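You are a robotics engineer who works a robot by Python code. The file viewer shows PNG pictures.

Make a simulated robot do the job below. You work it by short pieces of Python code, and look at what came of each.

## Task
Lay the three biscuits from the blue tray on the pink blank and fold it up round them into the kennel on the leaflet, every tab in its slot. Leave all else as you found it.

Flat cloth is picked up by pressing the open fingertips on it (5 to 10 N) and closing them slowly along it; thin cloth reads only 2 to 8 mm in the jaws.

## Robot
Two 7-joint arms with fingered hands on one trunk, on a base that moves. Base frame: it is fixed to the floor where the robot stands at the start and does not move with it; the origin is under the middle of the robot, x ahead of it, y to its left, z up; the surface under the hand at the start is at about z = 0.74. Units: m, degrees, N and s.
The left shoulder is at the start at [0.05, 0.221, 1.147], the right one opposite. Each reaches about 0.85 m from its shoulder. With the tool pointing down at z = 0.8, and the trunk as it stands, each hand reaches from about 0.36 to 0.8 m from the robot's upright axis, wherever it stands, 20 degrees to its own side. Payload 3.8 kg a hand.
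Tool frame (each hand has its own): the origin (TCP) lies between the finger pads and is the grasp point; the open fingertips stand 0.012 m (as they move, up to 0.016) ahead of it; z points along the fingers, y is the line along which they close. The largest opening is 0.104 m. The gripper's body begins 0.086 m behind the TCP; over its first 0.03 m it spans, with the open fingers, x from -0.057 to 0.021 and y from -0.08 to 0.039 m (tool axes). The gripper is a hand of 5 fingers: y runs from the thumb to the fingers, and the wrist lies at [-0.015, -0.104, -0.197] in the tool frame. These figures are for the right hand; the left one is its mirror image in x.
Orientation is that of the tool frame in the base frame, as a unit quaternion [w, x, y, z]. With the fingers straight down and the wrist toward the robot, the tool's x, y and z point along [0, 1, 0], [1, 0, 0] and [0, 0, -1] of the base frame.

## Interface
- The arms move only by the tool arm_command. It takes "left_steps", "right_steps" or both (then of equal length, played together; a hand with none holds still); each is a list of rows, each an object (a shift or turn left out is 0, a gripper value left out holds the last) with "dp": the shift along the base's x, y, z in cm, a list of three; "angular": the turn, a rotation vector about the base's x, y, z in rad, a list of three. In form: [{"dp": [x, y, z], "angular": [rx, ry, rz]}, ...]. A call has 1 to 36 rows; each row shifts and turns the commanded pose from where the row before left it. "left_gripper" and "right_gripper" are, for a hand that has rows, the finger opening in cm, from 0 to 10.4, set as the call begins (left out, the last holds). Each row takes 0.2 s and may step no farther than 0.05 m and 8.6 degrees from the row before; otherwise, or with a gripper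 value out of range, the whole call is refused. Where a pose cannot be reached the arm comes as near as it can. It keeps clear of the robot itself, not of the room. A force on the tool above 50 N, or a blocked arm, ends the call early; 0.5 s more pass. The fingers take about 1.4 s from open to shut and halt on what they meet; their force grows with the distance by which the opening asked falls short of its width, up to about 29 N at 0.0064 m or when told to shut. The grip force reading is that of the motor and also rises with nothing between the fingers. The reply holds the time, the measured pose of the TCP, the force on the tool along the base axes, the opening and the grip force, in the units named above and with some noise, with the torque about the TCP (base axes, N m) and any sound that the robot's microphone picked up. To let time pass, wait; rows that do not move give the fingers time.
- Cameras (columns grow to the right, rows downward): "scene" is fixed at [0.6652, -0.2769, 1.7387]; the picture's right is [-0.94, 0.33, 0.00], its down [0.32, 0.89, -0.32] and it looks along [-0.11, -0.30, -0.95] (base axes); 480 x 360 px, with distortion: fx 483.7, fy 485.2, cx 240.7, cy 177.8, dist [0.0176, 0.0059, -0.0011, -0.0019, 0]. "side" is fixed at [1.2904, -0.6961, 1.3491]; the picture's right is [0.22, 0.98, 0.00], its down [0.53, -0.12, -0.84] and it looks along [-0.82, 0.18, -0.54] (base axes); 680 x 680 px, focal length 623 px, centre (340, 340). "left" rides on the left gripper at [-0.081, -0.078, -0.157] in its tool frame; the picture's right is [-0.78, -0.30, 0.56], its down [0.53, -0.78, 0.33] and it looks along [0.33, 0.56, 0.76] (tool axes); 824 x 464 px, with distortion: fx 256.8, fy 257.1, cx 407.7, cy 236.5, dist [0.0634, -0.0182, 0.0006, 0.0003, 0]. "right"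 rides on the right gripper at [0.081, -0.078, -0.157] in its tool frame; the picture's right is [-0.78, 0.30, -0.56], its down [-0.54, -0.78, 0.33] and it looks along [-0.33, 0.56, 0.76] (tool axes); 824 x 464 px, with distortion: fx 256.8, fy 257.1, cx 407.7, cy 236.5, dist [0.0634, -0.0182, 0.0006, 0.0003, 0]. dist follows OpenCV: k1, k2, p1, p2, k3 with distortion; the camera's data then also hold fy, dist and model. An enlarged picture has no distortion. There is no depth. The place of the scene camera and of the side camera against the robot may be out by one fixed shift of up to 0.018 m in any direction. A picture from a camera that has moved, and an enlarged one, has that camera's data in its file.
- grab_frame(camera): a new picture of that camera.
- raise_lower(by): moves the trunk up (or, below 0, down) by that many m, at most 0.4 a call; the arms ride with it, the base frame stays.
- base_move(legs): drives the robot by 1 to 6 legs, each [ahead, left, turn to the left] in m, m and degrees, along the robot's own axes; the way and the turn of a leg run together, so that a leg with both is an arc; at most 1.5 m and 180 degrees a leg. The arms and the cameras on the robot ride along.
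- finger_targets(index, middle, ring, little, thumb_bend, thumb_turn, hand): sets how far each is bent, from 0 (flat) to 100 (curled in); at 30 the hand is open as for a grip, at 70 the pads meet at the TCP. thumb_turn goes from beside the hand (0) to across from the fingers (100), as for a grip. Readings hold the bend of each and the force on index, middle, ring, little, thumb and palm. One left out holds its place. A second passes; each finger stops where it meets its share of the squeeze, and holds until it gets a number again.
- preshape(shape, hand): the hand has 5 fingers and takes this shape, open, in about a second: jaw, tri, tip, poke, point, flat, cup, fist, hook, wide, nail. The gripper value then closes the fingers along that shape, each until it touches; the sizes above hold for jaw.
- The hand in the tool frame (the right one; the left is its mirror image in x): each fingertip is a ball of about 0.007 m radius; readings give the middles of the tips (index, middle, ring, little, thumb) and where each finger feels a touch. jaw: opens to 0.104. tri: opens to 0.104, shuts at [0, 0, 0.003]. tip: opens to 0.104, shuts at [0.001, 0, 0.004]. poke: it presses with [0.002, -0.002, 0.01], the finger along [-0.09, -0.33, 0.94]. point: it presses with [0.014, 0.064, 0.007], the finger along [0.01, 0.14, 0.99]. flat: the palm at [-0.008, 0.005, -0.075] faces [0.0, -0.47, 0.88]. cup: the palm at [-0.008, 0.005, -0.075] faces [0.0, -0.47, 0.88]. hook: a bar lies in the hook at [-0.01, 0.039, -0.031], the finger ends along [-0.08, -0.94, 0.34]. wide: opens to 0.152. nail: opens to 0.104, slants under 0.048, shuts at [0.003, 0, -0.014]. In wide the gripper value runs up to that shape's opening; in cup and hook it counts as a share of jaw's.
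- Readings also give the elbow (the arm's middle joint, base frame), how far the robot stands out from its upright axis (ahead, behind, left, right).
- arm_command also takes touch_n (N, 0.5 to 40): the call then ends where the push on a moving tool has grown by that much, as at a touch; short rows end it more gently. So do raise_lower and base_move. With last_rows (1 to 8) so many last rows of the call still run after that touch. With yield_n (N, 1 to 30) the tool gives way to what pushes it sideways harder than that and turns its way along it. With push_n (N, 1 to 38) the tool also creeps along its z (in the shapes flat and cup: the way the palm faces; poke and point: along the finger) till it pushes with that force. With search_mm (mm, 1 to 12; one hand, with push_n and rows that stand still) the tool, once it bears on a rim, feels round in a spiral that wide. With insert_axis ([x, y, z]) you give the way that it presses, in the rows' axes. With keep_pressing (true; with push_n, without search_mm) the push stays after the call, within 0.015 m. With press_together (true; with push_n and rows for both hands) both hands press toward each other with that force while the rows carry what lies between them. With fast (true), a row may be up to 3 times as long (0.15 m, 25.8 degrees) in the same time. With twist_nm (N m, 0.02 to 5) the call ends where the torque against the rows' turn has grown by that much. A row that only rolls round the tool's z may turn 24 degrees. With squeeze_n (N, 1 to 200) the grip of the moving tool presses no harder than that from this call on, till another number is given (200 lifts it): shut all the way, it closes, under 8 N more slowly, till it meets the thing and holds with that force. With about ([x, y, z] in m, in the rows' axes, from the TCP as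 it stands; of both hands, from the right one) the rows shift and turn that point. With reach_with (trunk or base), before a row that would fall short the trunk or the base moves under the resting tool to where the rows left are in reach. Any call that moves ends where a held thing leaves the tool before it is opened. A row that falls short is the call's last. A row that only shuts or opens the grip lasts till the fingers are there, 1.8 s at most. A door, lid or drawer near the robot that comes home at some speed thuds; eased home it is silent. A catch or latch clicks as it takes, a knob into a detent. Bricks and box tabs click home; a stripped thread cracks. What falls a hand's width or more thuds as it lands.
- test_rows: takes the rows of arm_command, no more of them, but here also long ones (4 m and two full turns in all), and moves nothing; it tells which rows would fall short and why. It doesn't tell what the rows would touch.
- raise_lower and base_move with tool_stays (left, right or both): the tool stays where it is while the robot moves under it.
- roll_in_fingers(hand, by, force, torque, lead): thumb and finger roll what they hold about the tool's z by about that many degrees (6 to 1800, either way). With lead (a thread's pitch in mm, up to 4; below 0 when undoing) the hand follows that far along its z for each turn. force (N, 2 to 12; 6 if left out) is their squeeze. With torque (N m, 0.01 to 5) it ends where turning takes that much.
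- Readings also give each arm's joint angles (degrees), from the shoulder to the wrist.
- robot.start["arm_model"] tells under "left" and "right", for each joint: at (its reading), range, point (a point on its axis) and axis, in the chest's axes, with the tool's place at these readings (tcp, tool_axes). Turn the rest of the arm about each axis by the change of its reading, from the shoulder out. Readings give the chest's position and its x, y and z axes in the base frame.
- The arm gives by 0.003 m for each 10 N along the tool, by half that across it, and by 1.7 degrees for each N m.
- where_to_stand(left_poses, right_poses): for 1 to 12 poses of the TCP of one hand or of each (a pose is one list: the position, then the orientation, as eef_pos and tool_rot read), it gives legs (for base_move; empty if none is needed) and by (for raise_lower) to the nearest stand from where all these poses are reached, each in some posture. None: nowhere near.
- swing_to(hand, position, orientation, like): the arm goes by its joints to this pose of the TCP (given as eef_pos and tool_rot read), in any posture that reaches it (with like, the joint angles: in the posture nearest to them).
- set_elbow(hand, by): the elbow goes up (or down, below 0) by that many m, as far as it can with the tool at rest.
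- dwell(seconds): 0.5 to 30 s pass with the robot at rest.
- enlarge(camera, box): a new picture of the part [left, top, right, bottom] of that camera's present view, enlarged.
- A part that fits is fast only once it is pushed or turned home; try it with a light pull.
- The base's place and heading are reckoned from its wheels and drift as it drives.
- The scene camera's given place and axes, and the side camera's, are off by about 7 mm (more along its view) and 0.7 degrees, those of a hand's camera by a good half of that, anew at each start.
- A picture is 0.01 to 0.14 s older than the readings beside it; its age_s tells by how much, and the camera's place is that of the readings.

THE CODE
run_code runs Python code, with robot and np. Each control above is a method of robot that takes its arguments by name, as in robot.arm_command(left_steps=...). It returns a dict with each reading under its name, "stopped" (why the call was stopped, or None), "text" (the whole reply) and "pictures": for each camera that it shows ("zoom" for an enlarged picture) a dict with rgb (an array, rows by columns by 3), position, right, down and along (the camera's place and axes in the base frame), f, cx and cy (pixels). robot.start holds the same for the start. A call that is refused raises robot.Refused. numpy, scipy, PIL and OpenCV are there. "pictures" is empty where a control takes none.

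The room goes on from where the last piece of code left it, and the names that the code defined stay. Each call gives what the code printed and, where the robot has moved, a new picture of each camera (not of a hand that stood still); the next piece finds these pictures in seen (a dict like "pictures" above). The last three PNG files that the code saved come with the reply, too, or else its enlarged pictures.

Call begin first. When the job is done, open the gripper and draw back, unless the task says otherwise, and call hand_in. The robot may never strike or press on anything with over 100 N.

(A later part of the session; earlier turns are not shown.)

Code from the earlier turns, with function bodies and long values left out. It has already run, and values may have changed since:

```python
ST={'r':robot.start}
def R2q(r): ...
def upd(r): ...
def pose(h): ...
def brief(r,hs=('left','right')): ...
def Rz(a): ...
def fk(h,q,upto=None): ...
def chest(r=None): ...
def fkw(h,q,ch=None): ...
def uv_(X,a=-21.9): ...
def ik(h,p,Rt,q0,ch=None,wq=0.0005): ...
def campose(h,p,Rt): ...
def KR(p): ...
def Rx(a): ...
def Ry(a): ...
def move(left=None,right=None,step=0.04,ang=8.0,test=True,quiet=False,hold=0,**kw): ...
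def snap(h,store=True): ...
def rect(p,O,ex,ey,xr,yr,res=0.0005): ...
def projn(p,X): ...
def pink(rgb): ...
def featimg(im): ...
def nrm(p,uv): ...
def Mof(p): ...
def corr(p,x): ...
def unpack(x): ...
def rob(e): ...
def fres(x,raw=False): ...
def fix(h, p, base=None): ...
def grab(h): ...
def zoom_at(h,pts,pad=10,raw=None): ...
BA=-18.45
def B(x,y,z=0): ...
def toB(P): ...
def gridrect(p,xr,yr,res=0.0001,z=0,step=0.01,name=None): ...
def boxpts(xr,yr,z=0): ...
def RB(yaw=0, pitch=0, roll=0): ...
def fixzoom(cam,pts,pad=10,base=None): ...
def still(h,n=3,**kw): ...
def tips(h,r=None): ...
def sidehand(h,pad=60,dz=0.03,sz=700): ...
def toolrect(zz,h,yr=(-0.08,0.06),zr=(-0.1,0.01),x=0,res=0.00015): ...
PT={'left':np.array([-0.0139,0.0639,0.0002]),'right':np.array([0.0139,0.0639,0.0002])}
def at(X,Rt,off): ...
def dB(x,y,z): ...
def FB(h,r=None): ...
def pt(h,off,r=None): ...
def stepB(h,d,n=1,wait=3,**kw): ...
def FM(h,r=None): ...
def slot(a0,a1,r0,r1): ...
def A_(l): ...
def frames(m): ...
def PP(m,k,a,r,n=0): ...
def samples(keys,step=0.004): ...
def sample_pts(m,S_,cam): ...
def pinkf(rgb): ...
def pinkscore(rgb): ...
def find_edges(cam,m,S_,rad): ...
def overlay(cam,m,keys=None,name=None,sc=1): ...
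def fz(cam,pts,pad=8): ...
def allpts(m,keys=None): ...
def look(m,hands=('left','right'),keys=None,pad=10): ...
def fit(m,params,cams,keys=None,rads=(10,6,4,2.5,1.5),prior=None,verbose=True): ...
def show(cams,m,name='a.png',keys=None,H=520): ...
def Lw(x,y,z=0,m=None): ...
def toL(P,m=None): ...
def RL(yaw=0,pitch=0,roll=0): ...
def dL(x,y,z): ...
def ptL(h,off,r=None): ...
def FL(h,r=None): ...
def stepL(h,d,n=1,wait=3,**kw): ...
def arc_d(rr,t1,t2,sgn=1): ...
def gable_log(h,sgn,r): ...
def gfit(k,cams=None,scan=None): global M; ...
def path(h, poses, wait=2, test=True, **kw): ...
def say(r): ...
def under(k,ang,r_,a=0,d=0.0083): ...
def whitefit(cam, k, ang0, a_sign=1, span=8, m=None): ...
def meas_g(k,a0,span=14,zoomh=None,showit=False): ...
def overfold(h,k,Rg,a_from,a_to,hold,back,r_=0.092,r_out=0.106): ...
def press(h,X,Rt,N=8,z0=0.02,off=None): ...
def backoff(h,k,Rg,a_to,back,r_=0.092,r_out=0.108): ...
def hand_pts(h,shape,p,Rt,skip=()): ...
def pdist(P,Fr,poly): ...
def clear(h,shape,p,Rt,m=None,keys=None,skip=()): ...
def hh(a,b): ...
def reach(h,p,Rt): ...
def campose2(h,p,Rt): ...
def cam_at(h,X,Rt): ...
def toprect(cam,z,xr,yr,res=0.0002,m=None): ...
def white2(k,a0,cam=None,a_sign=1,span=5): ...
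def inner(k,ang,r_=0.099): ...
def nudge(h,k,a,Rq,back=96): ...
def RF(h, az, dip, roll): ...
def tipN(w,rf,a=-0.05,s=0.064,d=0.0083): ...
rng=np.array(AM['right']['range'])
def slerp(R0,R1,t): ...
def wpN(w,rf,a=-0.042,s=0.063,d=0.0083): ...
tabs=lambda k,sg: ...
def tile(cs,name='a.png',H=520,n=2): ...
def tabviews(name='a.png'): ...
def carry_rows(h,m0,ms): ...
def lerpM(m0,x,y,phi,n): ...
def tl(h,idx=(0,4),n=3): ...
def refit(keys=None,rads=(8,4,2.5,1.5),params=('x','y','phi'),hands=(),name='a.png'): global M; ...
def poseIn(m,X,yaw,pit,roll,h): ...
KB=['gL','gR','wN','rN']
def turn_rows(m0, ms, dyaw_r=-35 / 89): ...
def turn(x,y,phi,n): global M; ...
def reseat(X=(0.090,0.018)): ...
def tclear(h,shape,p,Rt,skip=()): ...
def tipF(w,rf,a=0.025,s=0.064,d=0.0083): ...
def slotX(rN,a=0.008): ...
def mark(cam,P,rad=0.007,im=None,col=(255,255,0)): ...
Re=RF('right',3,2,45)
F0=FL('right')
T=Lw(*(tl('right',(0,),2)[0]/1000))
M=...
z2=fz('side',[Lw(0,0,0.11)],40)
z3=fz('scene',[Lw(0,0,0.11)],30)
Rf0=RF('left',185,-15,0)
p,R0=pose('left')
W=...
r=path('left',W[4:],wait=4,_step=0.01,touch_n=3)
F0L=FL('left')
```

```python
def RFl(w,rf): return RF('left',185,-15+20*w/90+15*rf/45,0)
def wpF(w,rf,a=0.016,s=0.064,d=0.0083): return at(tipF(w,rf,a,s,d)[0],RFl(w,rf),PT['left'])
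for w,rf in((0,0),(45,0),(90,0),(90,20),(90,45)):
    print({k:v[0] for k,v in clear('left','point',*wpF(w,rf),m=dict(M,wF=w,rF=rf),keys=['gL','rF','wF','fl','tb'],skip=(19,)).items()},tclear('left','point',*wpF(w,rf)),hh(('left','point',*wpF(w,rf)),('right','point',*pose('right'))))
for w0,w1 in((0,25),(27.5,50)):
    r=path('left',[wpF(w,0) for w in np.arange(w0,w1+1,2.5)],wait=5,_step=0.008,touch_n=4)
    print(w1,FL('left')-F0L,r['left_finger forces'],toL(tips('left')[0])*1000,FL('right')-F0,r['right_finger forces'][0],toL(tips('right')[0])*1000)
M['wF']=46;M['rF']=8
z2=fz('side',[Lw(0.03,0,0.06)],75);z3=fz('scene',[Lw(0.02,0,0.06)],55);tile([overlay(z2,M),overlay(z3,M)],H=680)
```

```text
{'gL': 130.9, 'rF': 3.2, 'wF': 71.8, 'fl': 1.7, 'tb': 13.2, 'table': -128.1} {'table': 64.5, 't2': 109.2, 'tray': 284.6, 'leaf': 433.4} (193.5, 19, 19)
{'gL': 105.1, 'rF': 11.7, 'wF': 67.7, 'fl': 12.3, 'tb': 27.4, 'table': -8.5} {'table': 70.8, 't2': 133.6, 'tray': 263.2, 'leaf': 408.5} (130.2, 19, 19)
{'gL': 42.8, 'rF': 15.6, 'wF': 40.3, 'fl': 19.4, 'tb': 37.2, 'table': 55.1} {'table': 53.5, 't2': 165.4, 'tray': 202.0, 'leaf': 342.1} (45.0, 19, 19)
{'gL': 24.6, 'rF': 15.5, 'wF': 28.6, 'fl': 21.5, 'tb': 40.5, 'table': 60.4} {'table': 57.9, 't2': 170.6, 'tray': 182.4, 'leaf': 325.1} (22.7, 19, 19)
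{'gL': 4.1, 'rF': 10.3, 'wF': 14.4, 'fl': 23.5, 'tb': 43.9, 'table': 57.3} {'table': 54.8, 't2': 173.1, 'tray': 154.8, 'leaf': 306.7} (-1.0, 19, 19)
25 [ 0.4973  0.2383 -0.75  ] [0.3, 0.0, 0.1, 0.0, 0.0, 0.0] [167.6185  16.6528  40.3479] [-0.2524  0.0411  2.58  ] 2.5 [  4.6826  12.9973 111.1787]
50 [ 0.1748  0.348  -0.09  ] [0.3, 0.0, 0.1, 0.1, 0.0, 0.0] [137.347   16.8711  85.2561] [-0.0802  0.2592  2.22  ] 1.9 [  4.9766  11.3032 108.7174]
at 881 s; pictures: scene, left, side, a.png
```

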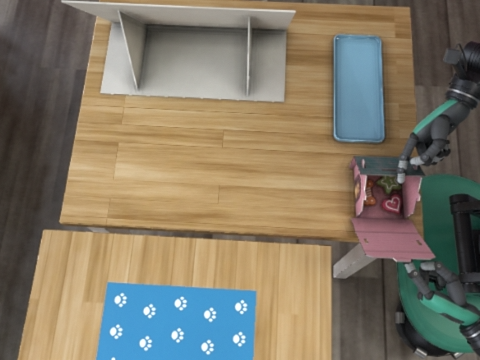

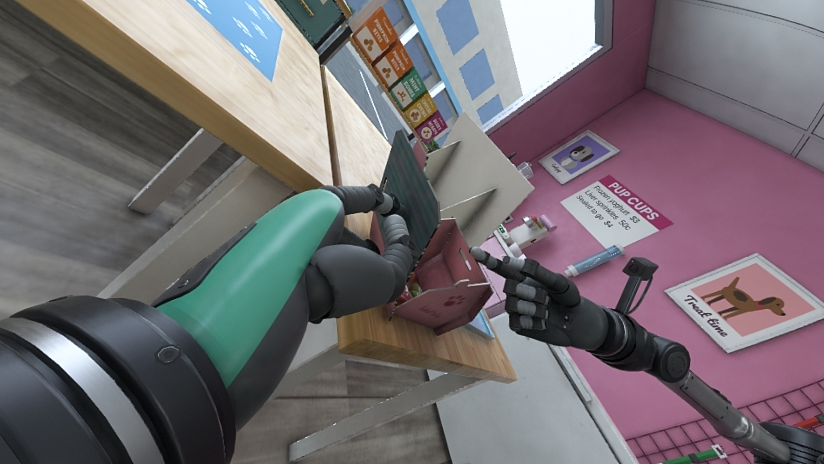

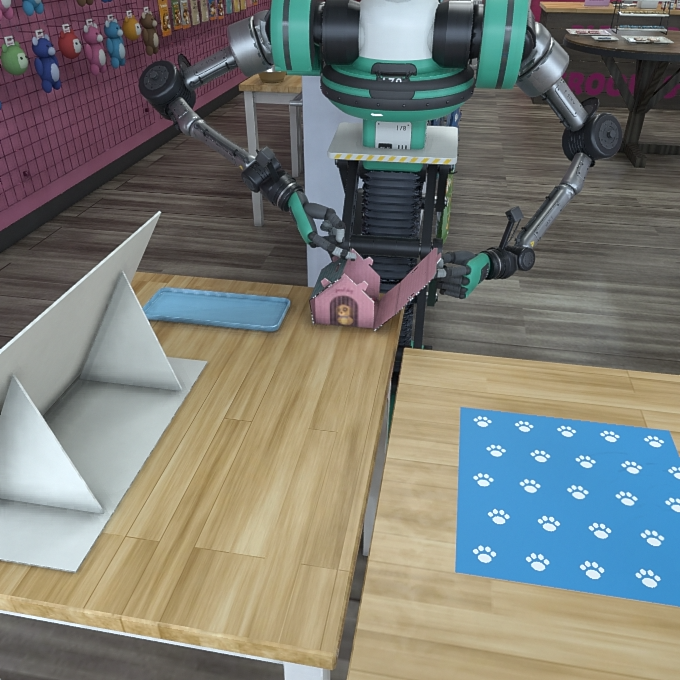

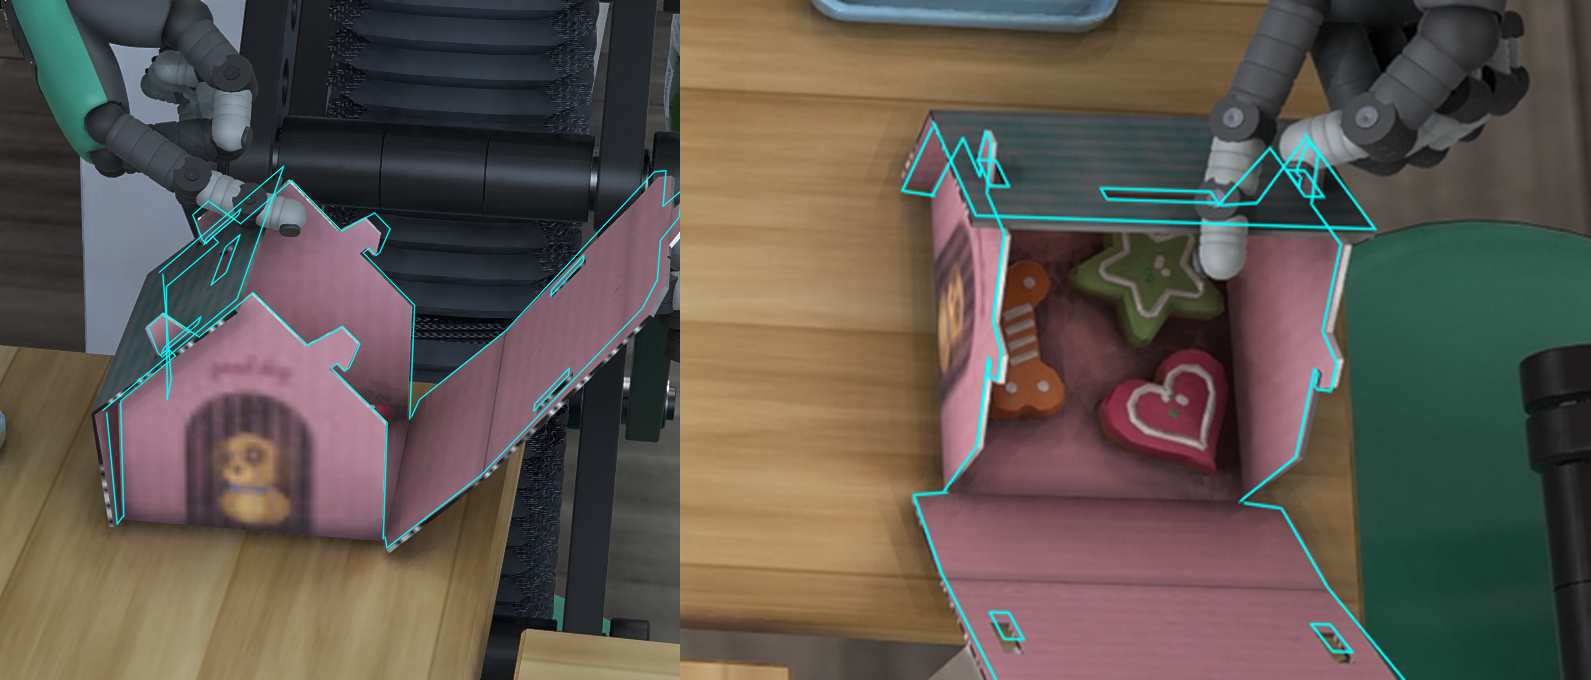

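```python
r=stepL('right',[0,0,-0.001],n=1,wait=2)
r=path('left',[wpF(w,0) for w in np.arange(52.5,90.1,2.5)]+[wpF(90,a) for a in (2,4,6,8,10)],wait=5,_step=0.008,touch_n=4)
print(FL('left')-F0L,r['left_finger forces'],toL(tips('left')[0])*1000,FL('right')-F0,r['right_finger forces'][0],toL(tips('right')[0])*1000)
r=upd(robot.dwell(seconds=4))
M.update(wF=90,rF=11,wN=83.5,rN=51)
z2=fz('side',[Lw(0.01,0,0.08)],75);z3=fz('scene',[Lw(0.02,0,0.06)],55);tile([overlay(z2,M),overlay(z3,M)],H=680)
Rb=RF('left',185,12,10)
for s in(0.04,0.014):
    w=at(tipF(90,3,0.012,s)[0],Rb,PT['left']);print({k:v[0] for k,v in clear('left','point',*w,m=dict(M,rF=3),keys=['gL','rF','wF','fl','tb'],skip=(19,)).items()},tclear('left','point',*w))
```

```text
[ 0.6189  0.3936 -0.32  ] [0.4, 0.0, 0.0, 0.0, 0.1, 0.1] [ 52.6143  17.4442 116.4716] [-0.6074  0.2884  3.49  ] 2.8 [  4.7591  11.4749 108.7985]
{'gL': 37.7, 'rF': 15.4, 'wF': 36.3, 'fl': 29.7, 'tb': 56.8, 'table': 47.8} {'table': 46.7, 't2': 149.4, 'tray': 189.1, 'leaf': 337.9}
{'gL': 30.8, 'rF': 15.4, 'wF': 20.8, 'fl': 47.0, 'tb': 78.2, 'table': 21.8} {'table': 22.4, 't2': 134.8, 'tray': 181.2, 'leaf': 339.0}
at 891 s; pictures: scene, left, side, a.png
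```

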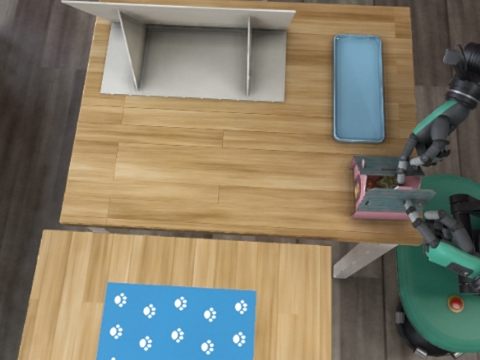

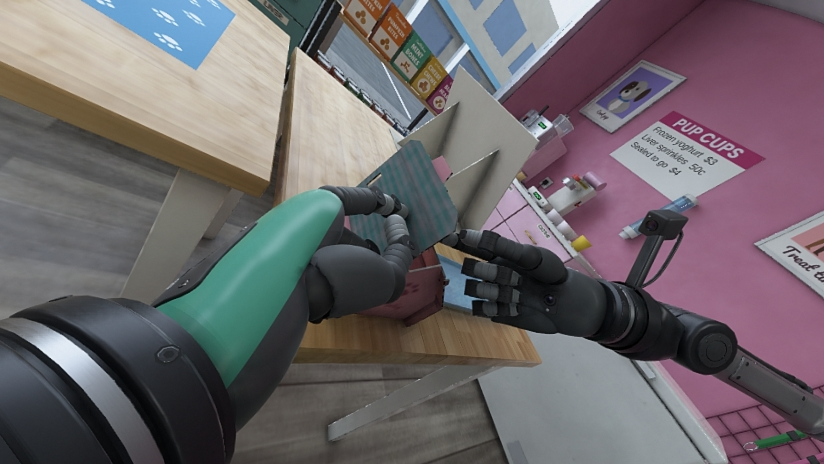

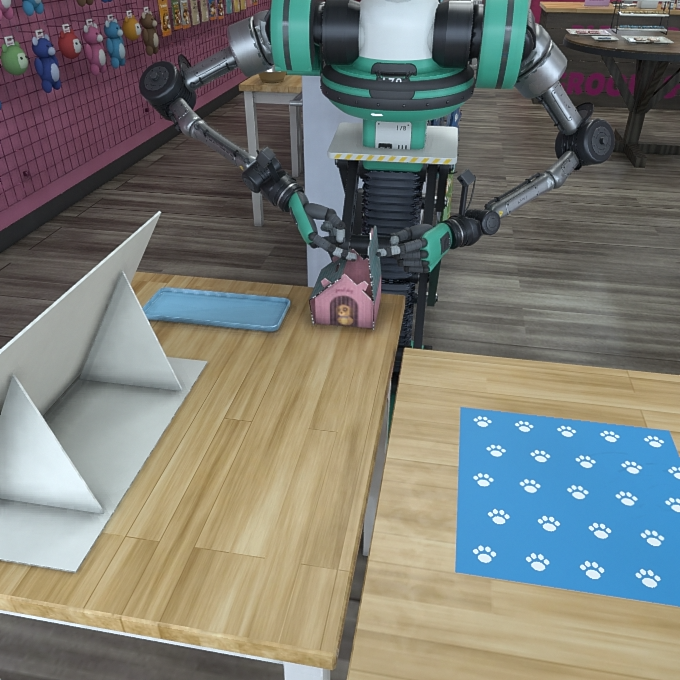

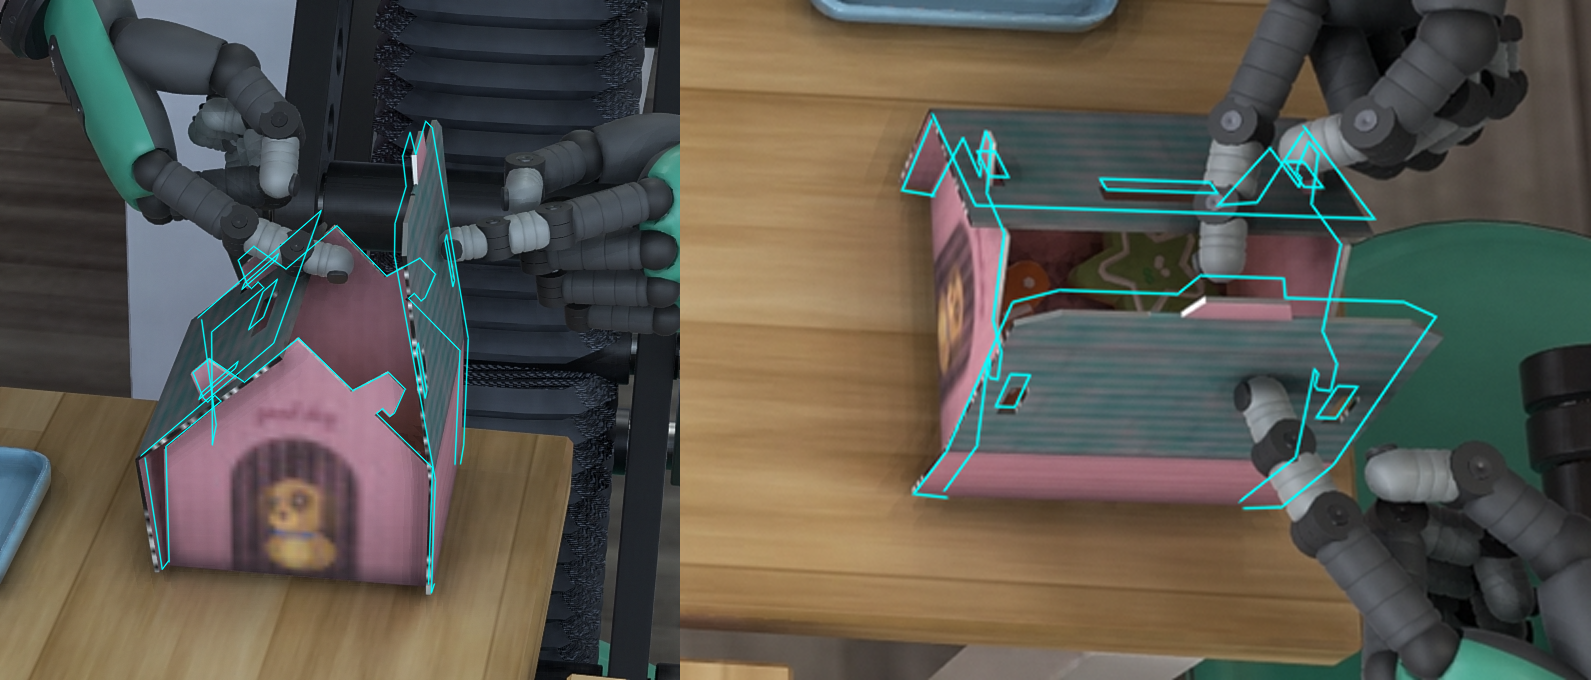

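```python
p,R0=pose('left')
W=[at(Lw(0.056,0.014,0.10),slerp(R0,Rb,0.4),PT['left']),at(Lw(0.059,0.013,0.085),slerp(R0,Rb,0.75),PT['left']),at(Lw(0.0612,0.012,0.069),Rb,PT['left'])]
r=path('left',W,wait=5,_step=0.004,touch_n=4)
print(FL('left')-F0L,r['left_finger forces'],tl('left',(0,),2),FL('right')-F0,r['right_finger forces'][0],toL(tips('right')[0])*1000)
M.update(rF=3,wN=82.5,rN=55)
def prof(name='a.png',extra=()):
    z2=fz('side',[Lw(0.0,0,0.08)],68);z3=fz('scene',[Lw(0.0,0,0.08)],45);tile([z2,z3]+list(extra),H=680,name=name);return z2,z3
z2,z3=prof();tile([overlay(z2,M),overlay(z3,M)],H=680,name='b.png')
```

```text
[ 0.2726  0.5368 -0.18  ] [0.3, 0.0, 0.0, 0.0, 0.1, 0.0] [[60.6 13.2 69.2]] [-0.0858 -0.0546  2.54  ] 2.6 [  4.3955  11.9583 108.8778]
at 896 s; pictures: scene, right, left, side, a.png, b.png
```

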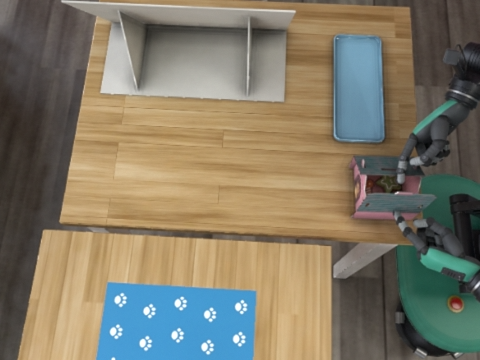

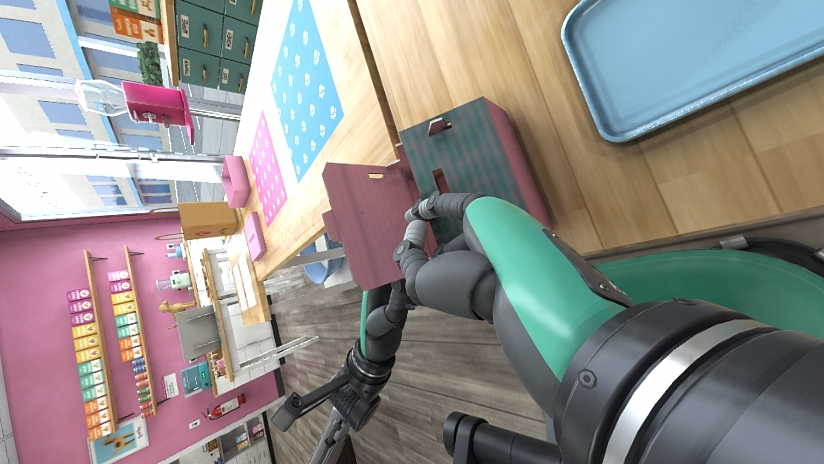

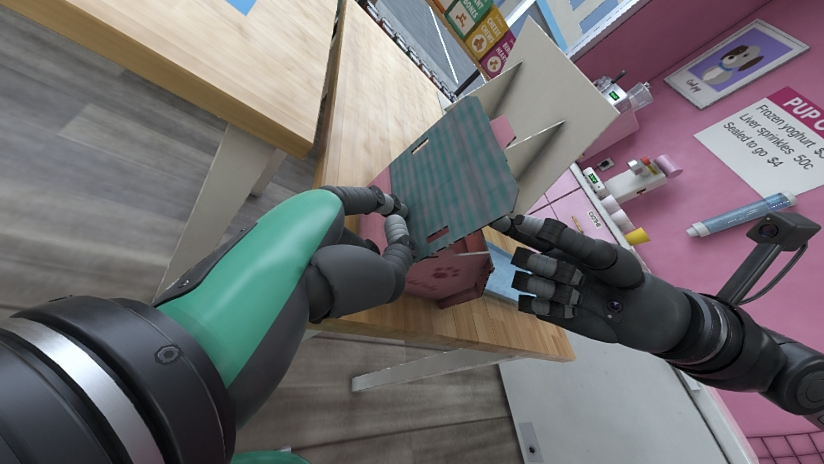

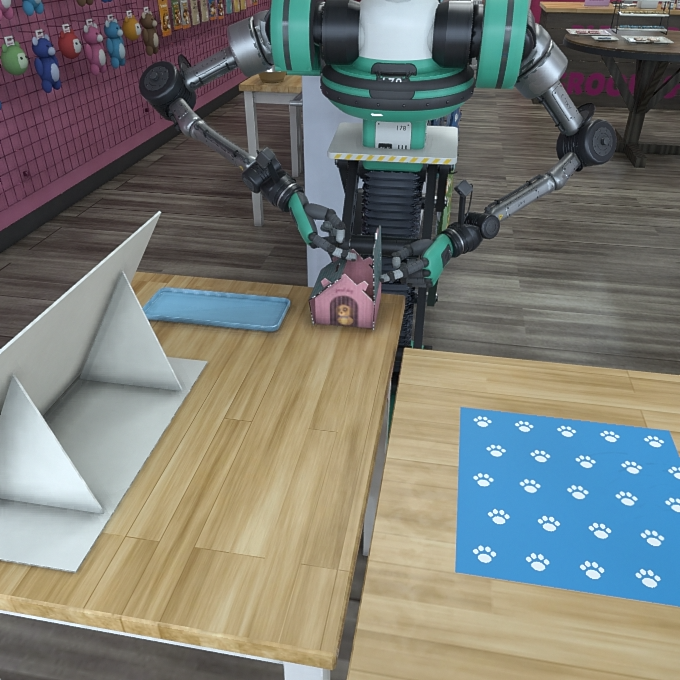

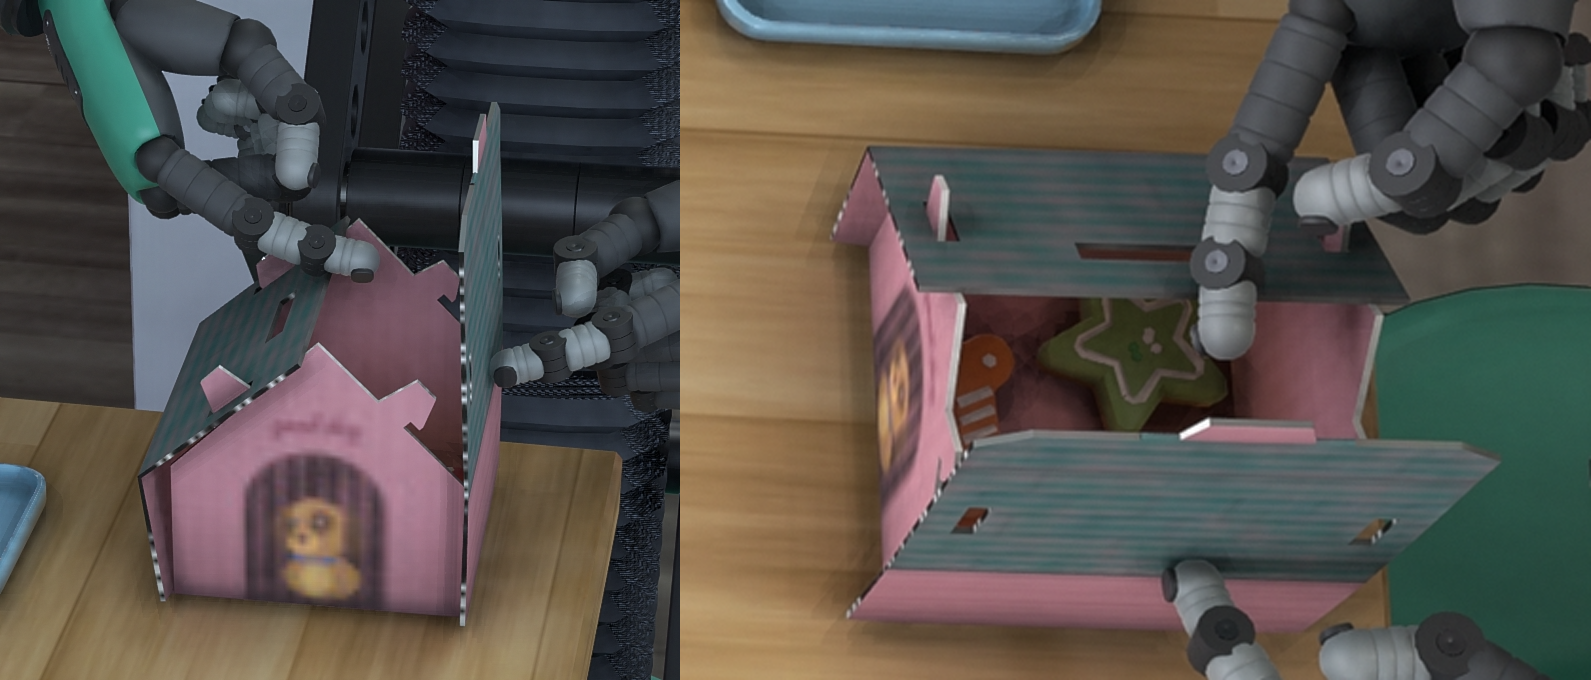

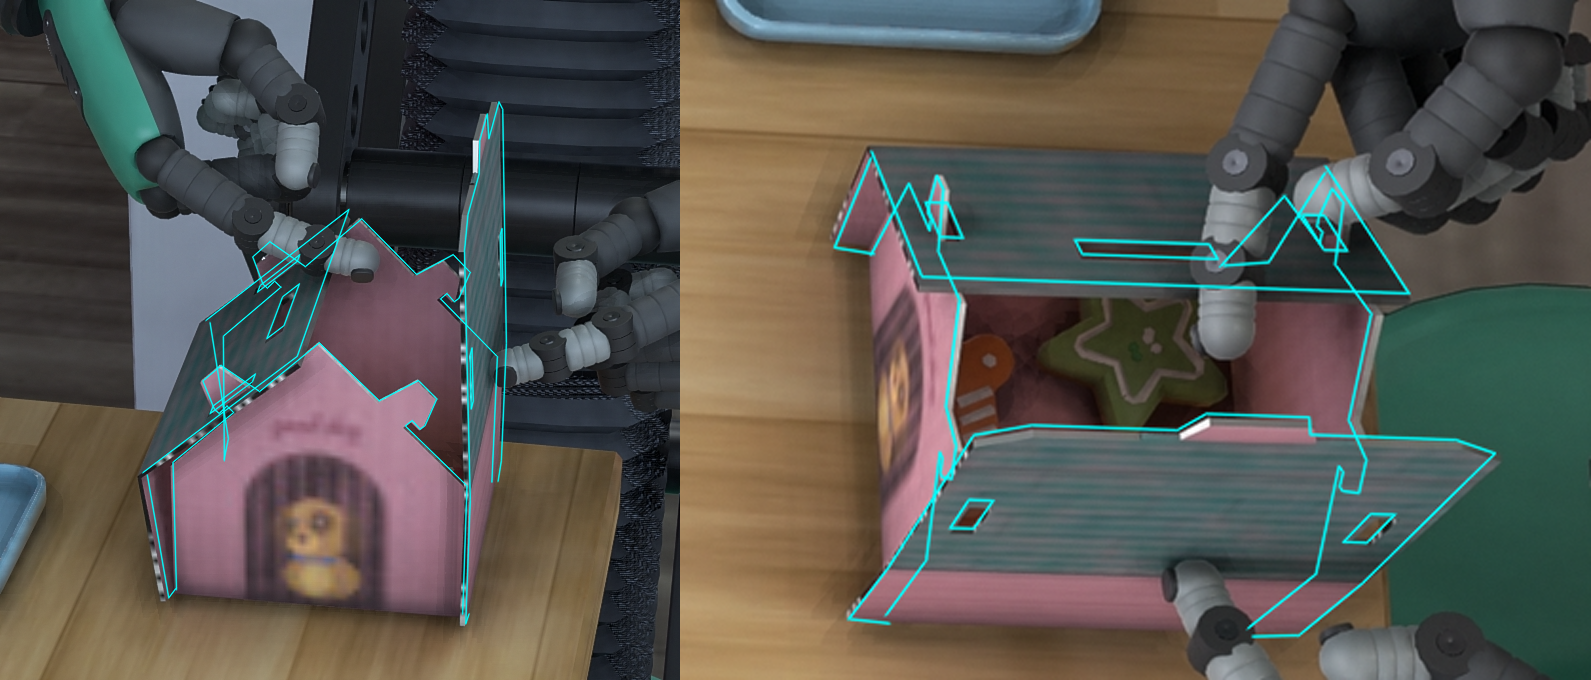

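```python
def rel(h,ds,wait=3,**kw):
    r=upd(robot.arm_command(**{h+'_steps':[{'dp':dL(*(np.array(d)*0.001))} for d in ds]+[{'dp':[0,0,0]}]*wait},**kw));say(r)
    o='left' if h=='right' else 'right'
    print(h,(FL(h)-(F0 if h=='right' else F0L)).round(2),r[h+'_finger forces'][0],(toL(tips(h)[0])*1000).round(1),'| other',r[o+'_finger forces'][0],r['stopped'] or '');return r
r=rel('right',[(0,0,0.6)]*3)
r=rel('right',[(-1.2,0,0.1)]*8)
r=rel('right',[(-1.2,0,-0.1),(-1.2,0,-0.3),(-1.2,0,-0.6),(-1.1,0,-0.8)])
prof();None
```

```text
right [0.08 0.35 0.78] 0.6 [  4.6  11.1 109.2] | other 0.3 
right [0.36 0.2  0.67] 0.6 [ -4.3  11.6 111.2] | other 0.2 
right [ 0.54 -0.24  0.86] 0.9 [ -8.4   9.3 110. ] | other 0.2
at 901 s; pictures: scene, right, left, side, a.png
```

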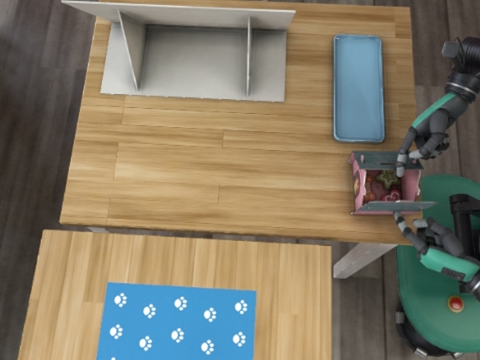

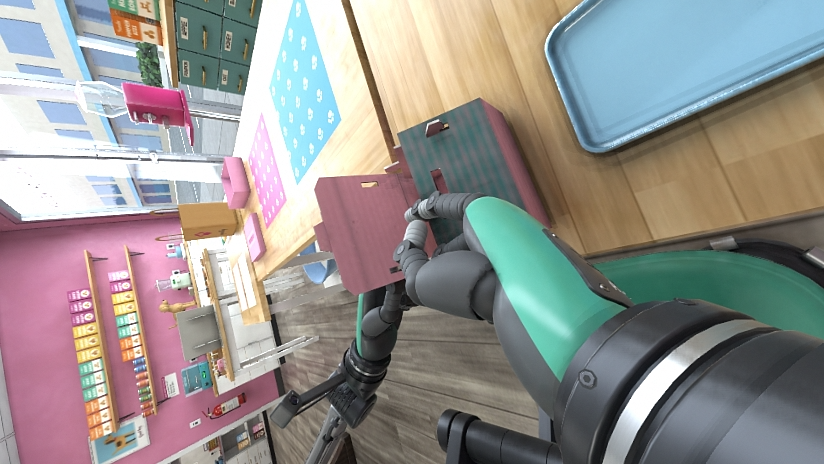

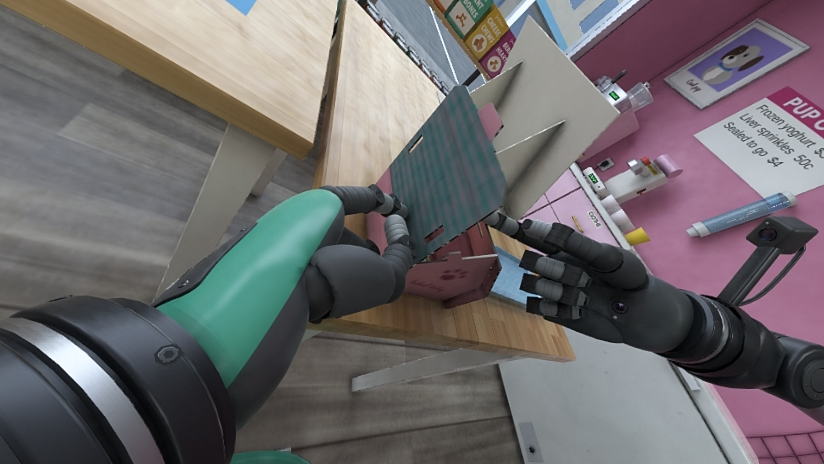

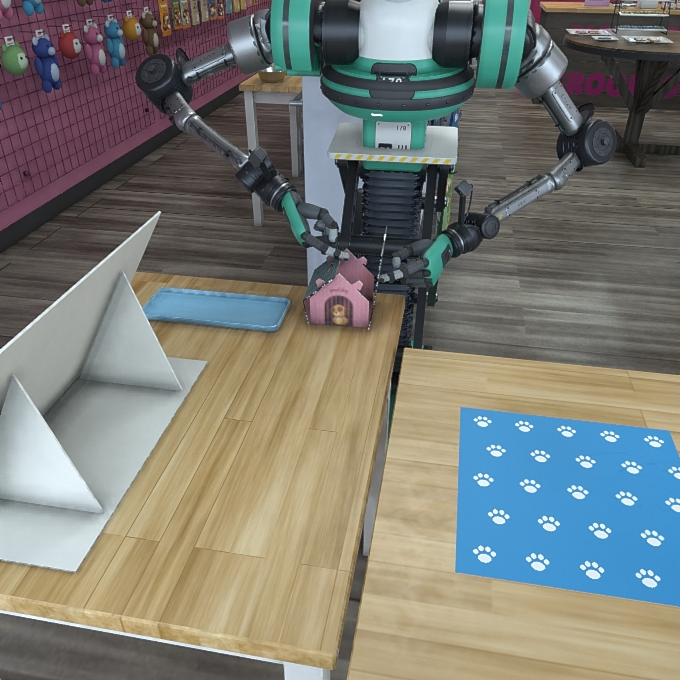

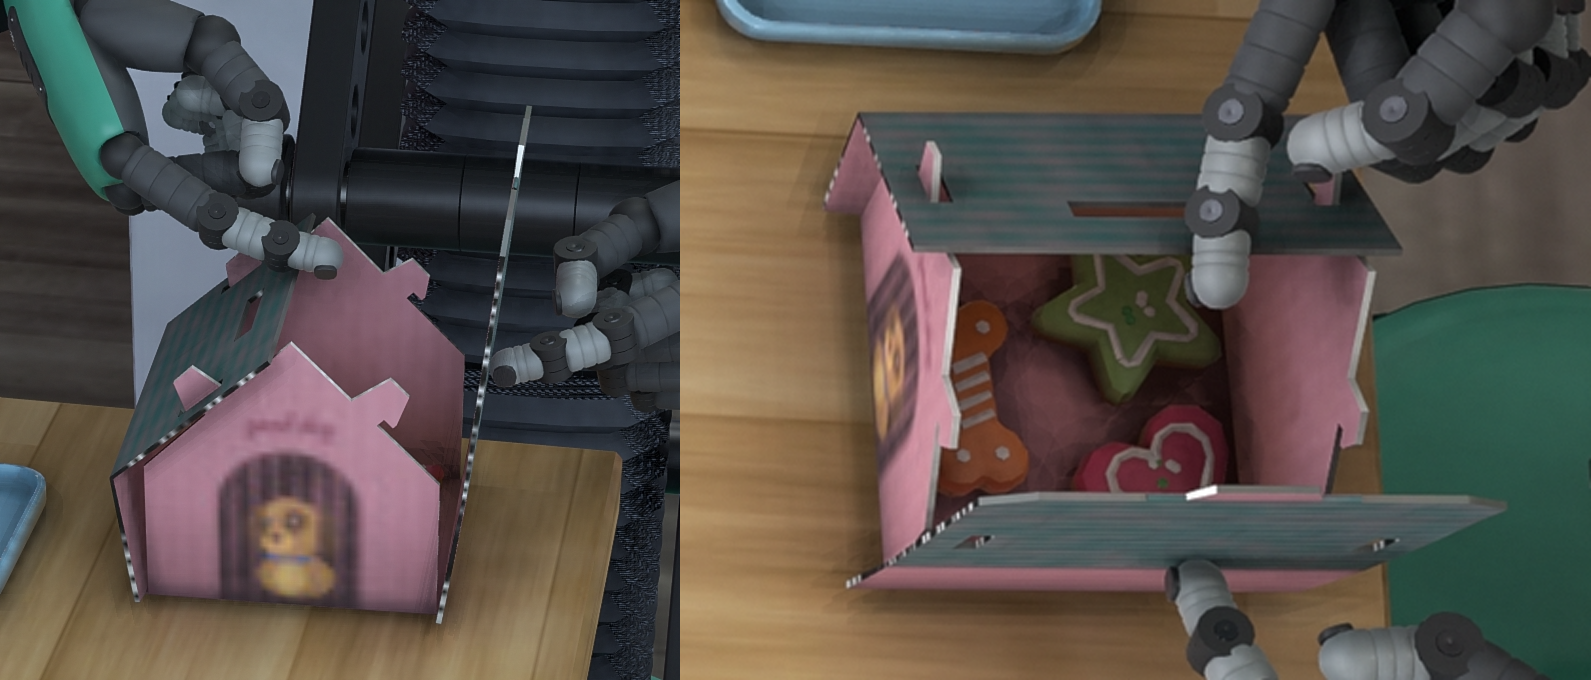

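```python
M['y']-=0.0105;M['phi']+=1;M.update(wF=80,rF=2)
cs=[fz('side',allpts(M),15),fz('scene',allpts(M),15)]
M=fit(M,['x','y','phi'],cs,keys=['gR'],rads=(5,3,2,1.5))
M=fit(M,['wN','rN','wF','rF'],cs,keys=['wN','rN','wF','rF','fl','tb'],rads=(5,3,2,1.5))
show(cs,M,H=680)
T=tl('right',(0,),2)[0]/1000;print(T,toL(PP(M,'rN',0.01,0.0765,-0.001)))
q0=ST['r']['right_joint angles']
for dip,roll in((2,45),(-10,45),(-20,45),(-20,65),(-25,75)):
    Rt=RF('right',3,dip,roll);d=Rz(-BA-M['phi']).apply(Rt.apply([0.01,0.14,0.99]));d/=np.linalg.norm(d)
    E=toL(PP(M,'rN',0.01,0.0765,-0.001));n=np.array([-d[2],0,d[0]]);n/=np.linalg.norm(n)
    for adv in(0.009,0):
        w=at(Lw(*(E+n*0.007+d*adv)),Rt,PT['right']);q,e1,e2=ik('right',*w,q0)
        print(dip,roll,d.round(2),np.minimum(q-rng[:,0],rng[:,1]-q).min().round(),clear('right','point',*w,keys=['gL','gR','rN','wN'],skip=(19,)),tclear('right','point',*w)['tray'])
```

```text
fit {'x': np.float64(-178.93), 'y': np.float64(-15.24), 'phi': np.float64(88.84)} [38, 34]
fit {'wN': np.float64(80.16), 'rN': np.float64(56.83), 'wF': np.float64(79.32), 'rF': np.float64(3.45)} [43, 57]
[0.0046 0.0108 0.1104] [-0.0091  0.01    0.1058]
2 45 [ 0.99 -0.05 -0.13] 16.0 {'gL': (16.8, 3), 'gR': (55.2, 18), 'rN': (2.8, 18), 'wN': (42.8, 12), 'table': (90.9, 12)} 87.6
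2 45 [ 0.99 -0.05 -0.13] 16.0 {'gL': (20.3, 3), 'gR': (57.3, 18), 'rN': (9.7, 18), 'wN': (48.4, 12), 'table': (92.0, 12)} 88.0
-10 45 [ 1.   -0.05  0.08] 23.0 {'gL': (13.0, 3), 'gR': (55.2, 18), 'rN': (2.6, 18), 'wN': (28.3, 12), 'table': (74.6, 12)} 74.0
-10 45 [ 1.   -0.05  0.08] 24.0 {'gL': (16.2, 3), 'gR': (56.1, 18), 'rN': (8.2, 18), 'wN': (33.6, 12), 'table': (73.8, 12)} 72.4
-20 45 [ 0.97 -0.06  0.25] 30.0 {'gL': (10.2, 3), 'gR': (55.1, 18), 'rN': (2.1, 18), 'wN': (16.5, 12), 'table': (61.5, 12)} 64.7
-20 45 [ 0.97 -0.06  0.25] 13.0 {'gL': (13.2, 3), 'gR': (55.3, 18), 'rN': (6.4, 18), 'wN': (21.5, 12), 'table': (59.3, 12)} 61.4
-20 65 [ 0.97 -0.02  0.22] 31.0 {'gL': (23.5, 3), 'gR': (54.6, 18), 'rN': (2.2, 18), 'wN': (38.4, 12), 'table': (84.7, 12)} 81.6
-20 65 [ 0.97 -0.02  0.22] 31.0 {'gL': (26.3, 3), 'gR': (54.6, 18), 'rN': (6.8, 18), 'wN': (42.0, 12), 'table': (82.6, 12)} 79.1
-25 75 [0.95 0.   0.3 ] 28.0 {'gL': (28.9, 3), 'gR': (54.2, 18), 'rN': (1.9, 18), 'wN': (42.8, 12), 'table': (88.5, 12)} 81.1
-25 75 [0.95 0.   0.3 ] 27.0 {'gL': (31.6, 3), 'gR': (53.6, 18), 'rN': (5.8, 18), 'wN': (41.3, 17), 'table': (85.8, 12)} 78.2
at 902 s; pictures: scene, side, a.png
```

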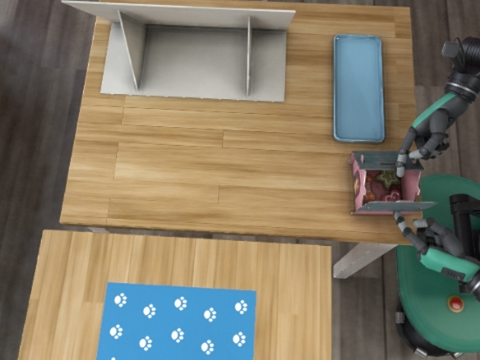

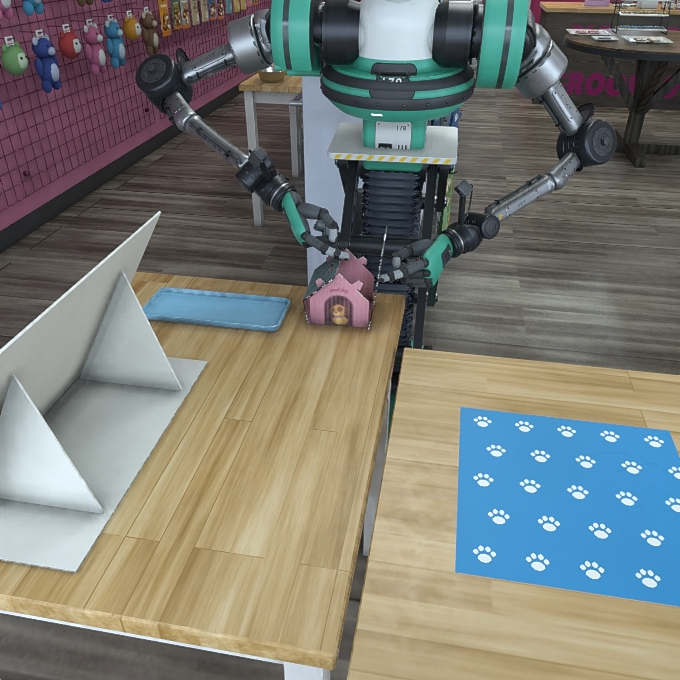

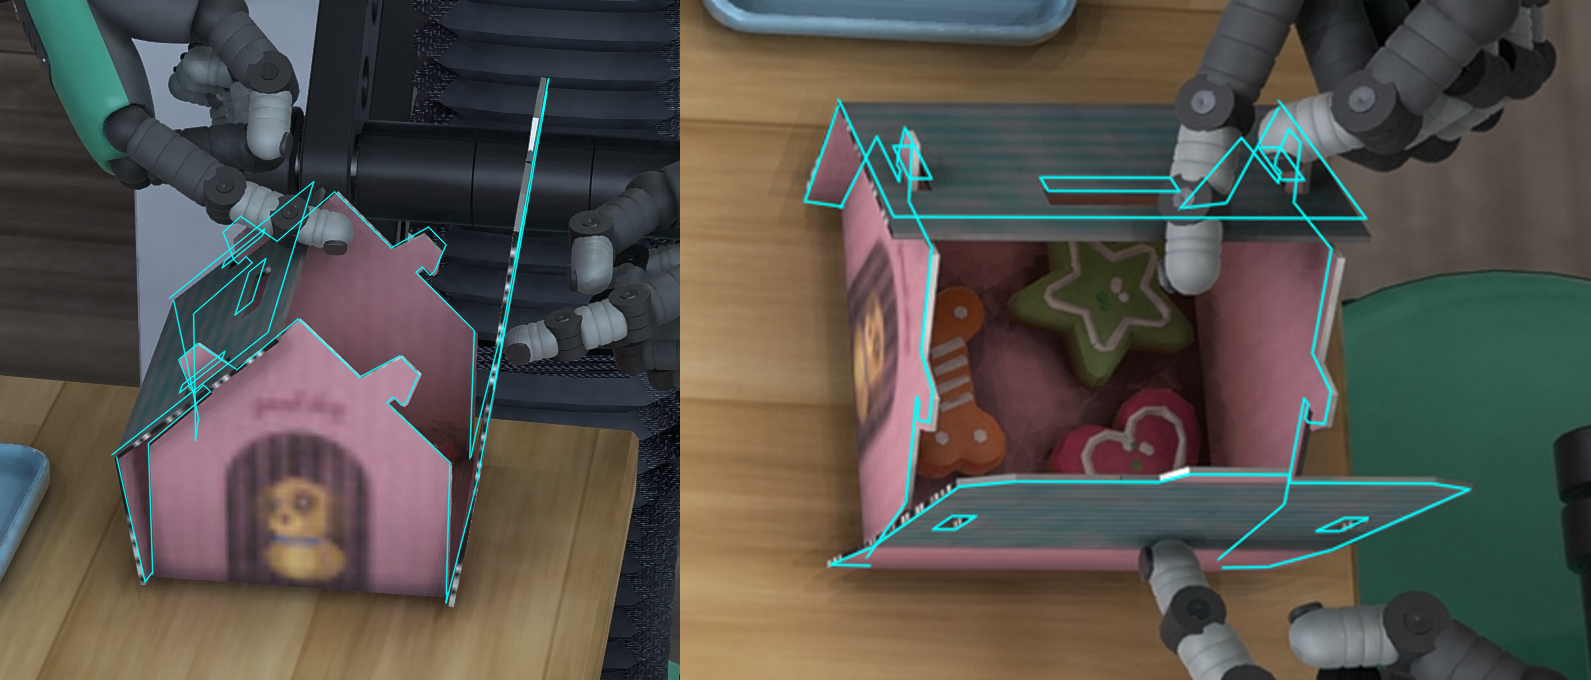

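```python
def fdir(Rt):
    d=Rz(-BA-M['phi']).apply(Rt.apply([0.01,0.14,0.99]));d/=np.linalg.norm(d);n=np.array([-d[2],0,d[0]]);return d,n/np.linalg.norm(n)
p,R0=pose('right');T=tl('right',(0,),3)[0]/1000
d,n=fdir(R0);E=T-0.011*d-0.007*n
Ru=RF('right',2,-30,86);W=[]
for t in np.linspace(0,1,15)[1:]:
    Rt=slerp(R0,Ru,t);d,n=fdir(Rt);W.append(at(Lw(*(E+0.007*n+0.011*d)),Rt,PT['right']))
print(E,d,n,{k:v for k,v in clear('right','point',*W[-1],keys=['gL','gR','rN','wN','rF'],skip=(19,)).items()},tclear('right','point',*W[-1]))
pp,rp=at(Lw(*T),R0,PT['right']);rows=[]
for p1,R1 in W:
    rows.append({'dp':[float(a) for a in (p1-pp)*100],'angular':[float(a) for a in (R1*rp.inv()).as_rotvec()]});pp,rp=p1,R1
t=robot.test_rows(right_steps=rows)['text'];print(t[:200])
if 'would fall short' not in t:
    for i in (0,7):
        r=upd(robot.arm_command(right_steps=rows[i:i+7]+[{'dp':[0,0,0]}]*3,touch_n=4));say(r);print(r['stopped'],r['right_finger forces'],toL(tips('right')[0])*1000,toL(W[i+6][0]+W[i+6][1].apply(PT['right']))*1000)
        if r['stopped']: break
prof();None
```

```text
[-0.0075  0.013   0.1041] [0.9271 0.0126 0.3747] [-0.3747  0.      0.9271] {'gL': (29.8, 17), 'gR': (55.4, 17), 'rN': (-1.6, 18), 'wN': (40.1, 17), 'rF': (78.3, 18), 'table': (90.9, 12)} {'table': 88.4, 't2': 195.9, 'tray': 78.1, 'leaf': 123.0}
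every row is in reach
right fingertips at the last pose, as now bent (base frame): [[0.28, -0.47, 0.857], [0.228, -0.541, 0.886], [0.212, -0.54, 0.886], [0.199, -0.54, 0.882], [0.27, -0.508, 0.871]]
None [0.2, 0.0, 0.0, 0.0, 0.0, 0.0] [  1.4131  13.7158 111.2635] [  2.6327  13.0745 112.4018]
None [2.0, 0.0, 0.0, 0.0, 0.0, 0.0] [ -0.3053  11.4917 115.2648] [  0.1206  13.1063 114.7523]
at 908 s; pictures: scene, right, side, a.png
```

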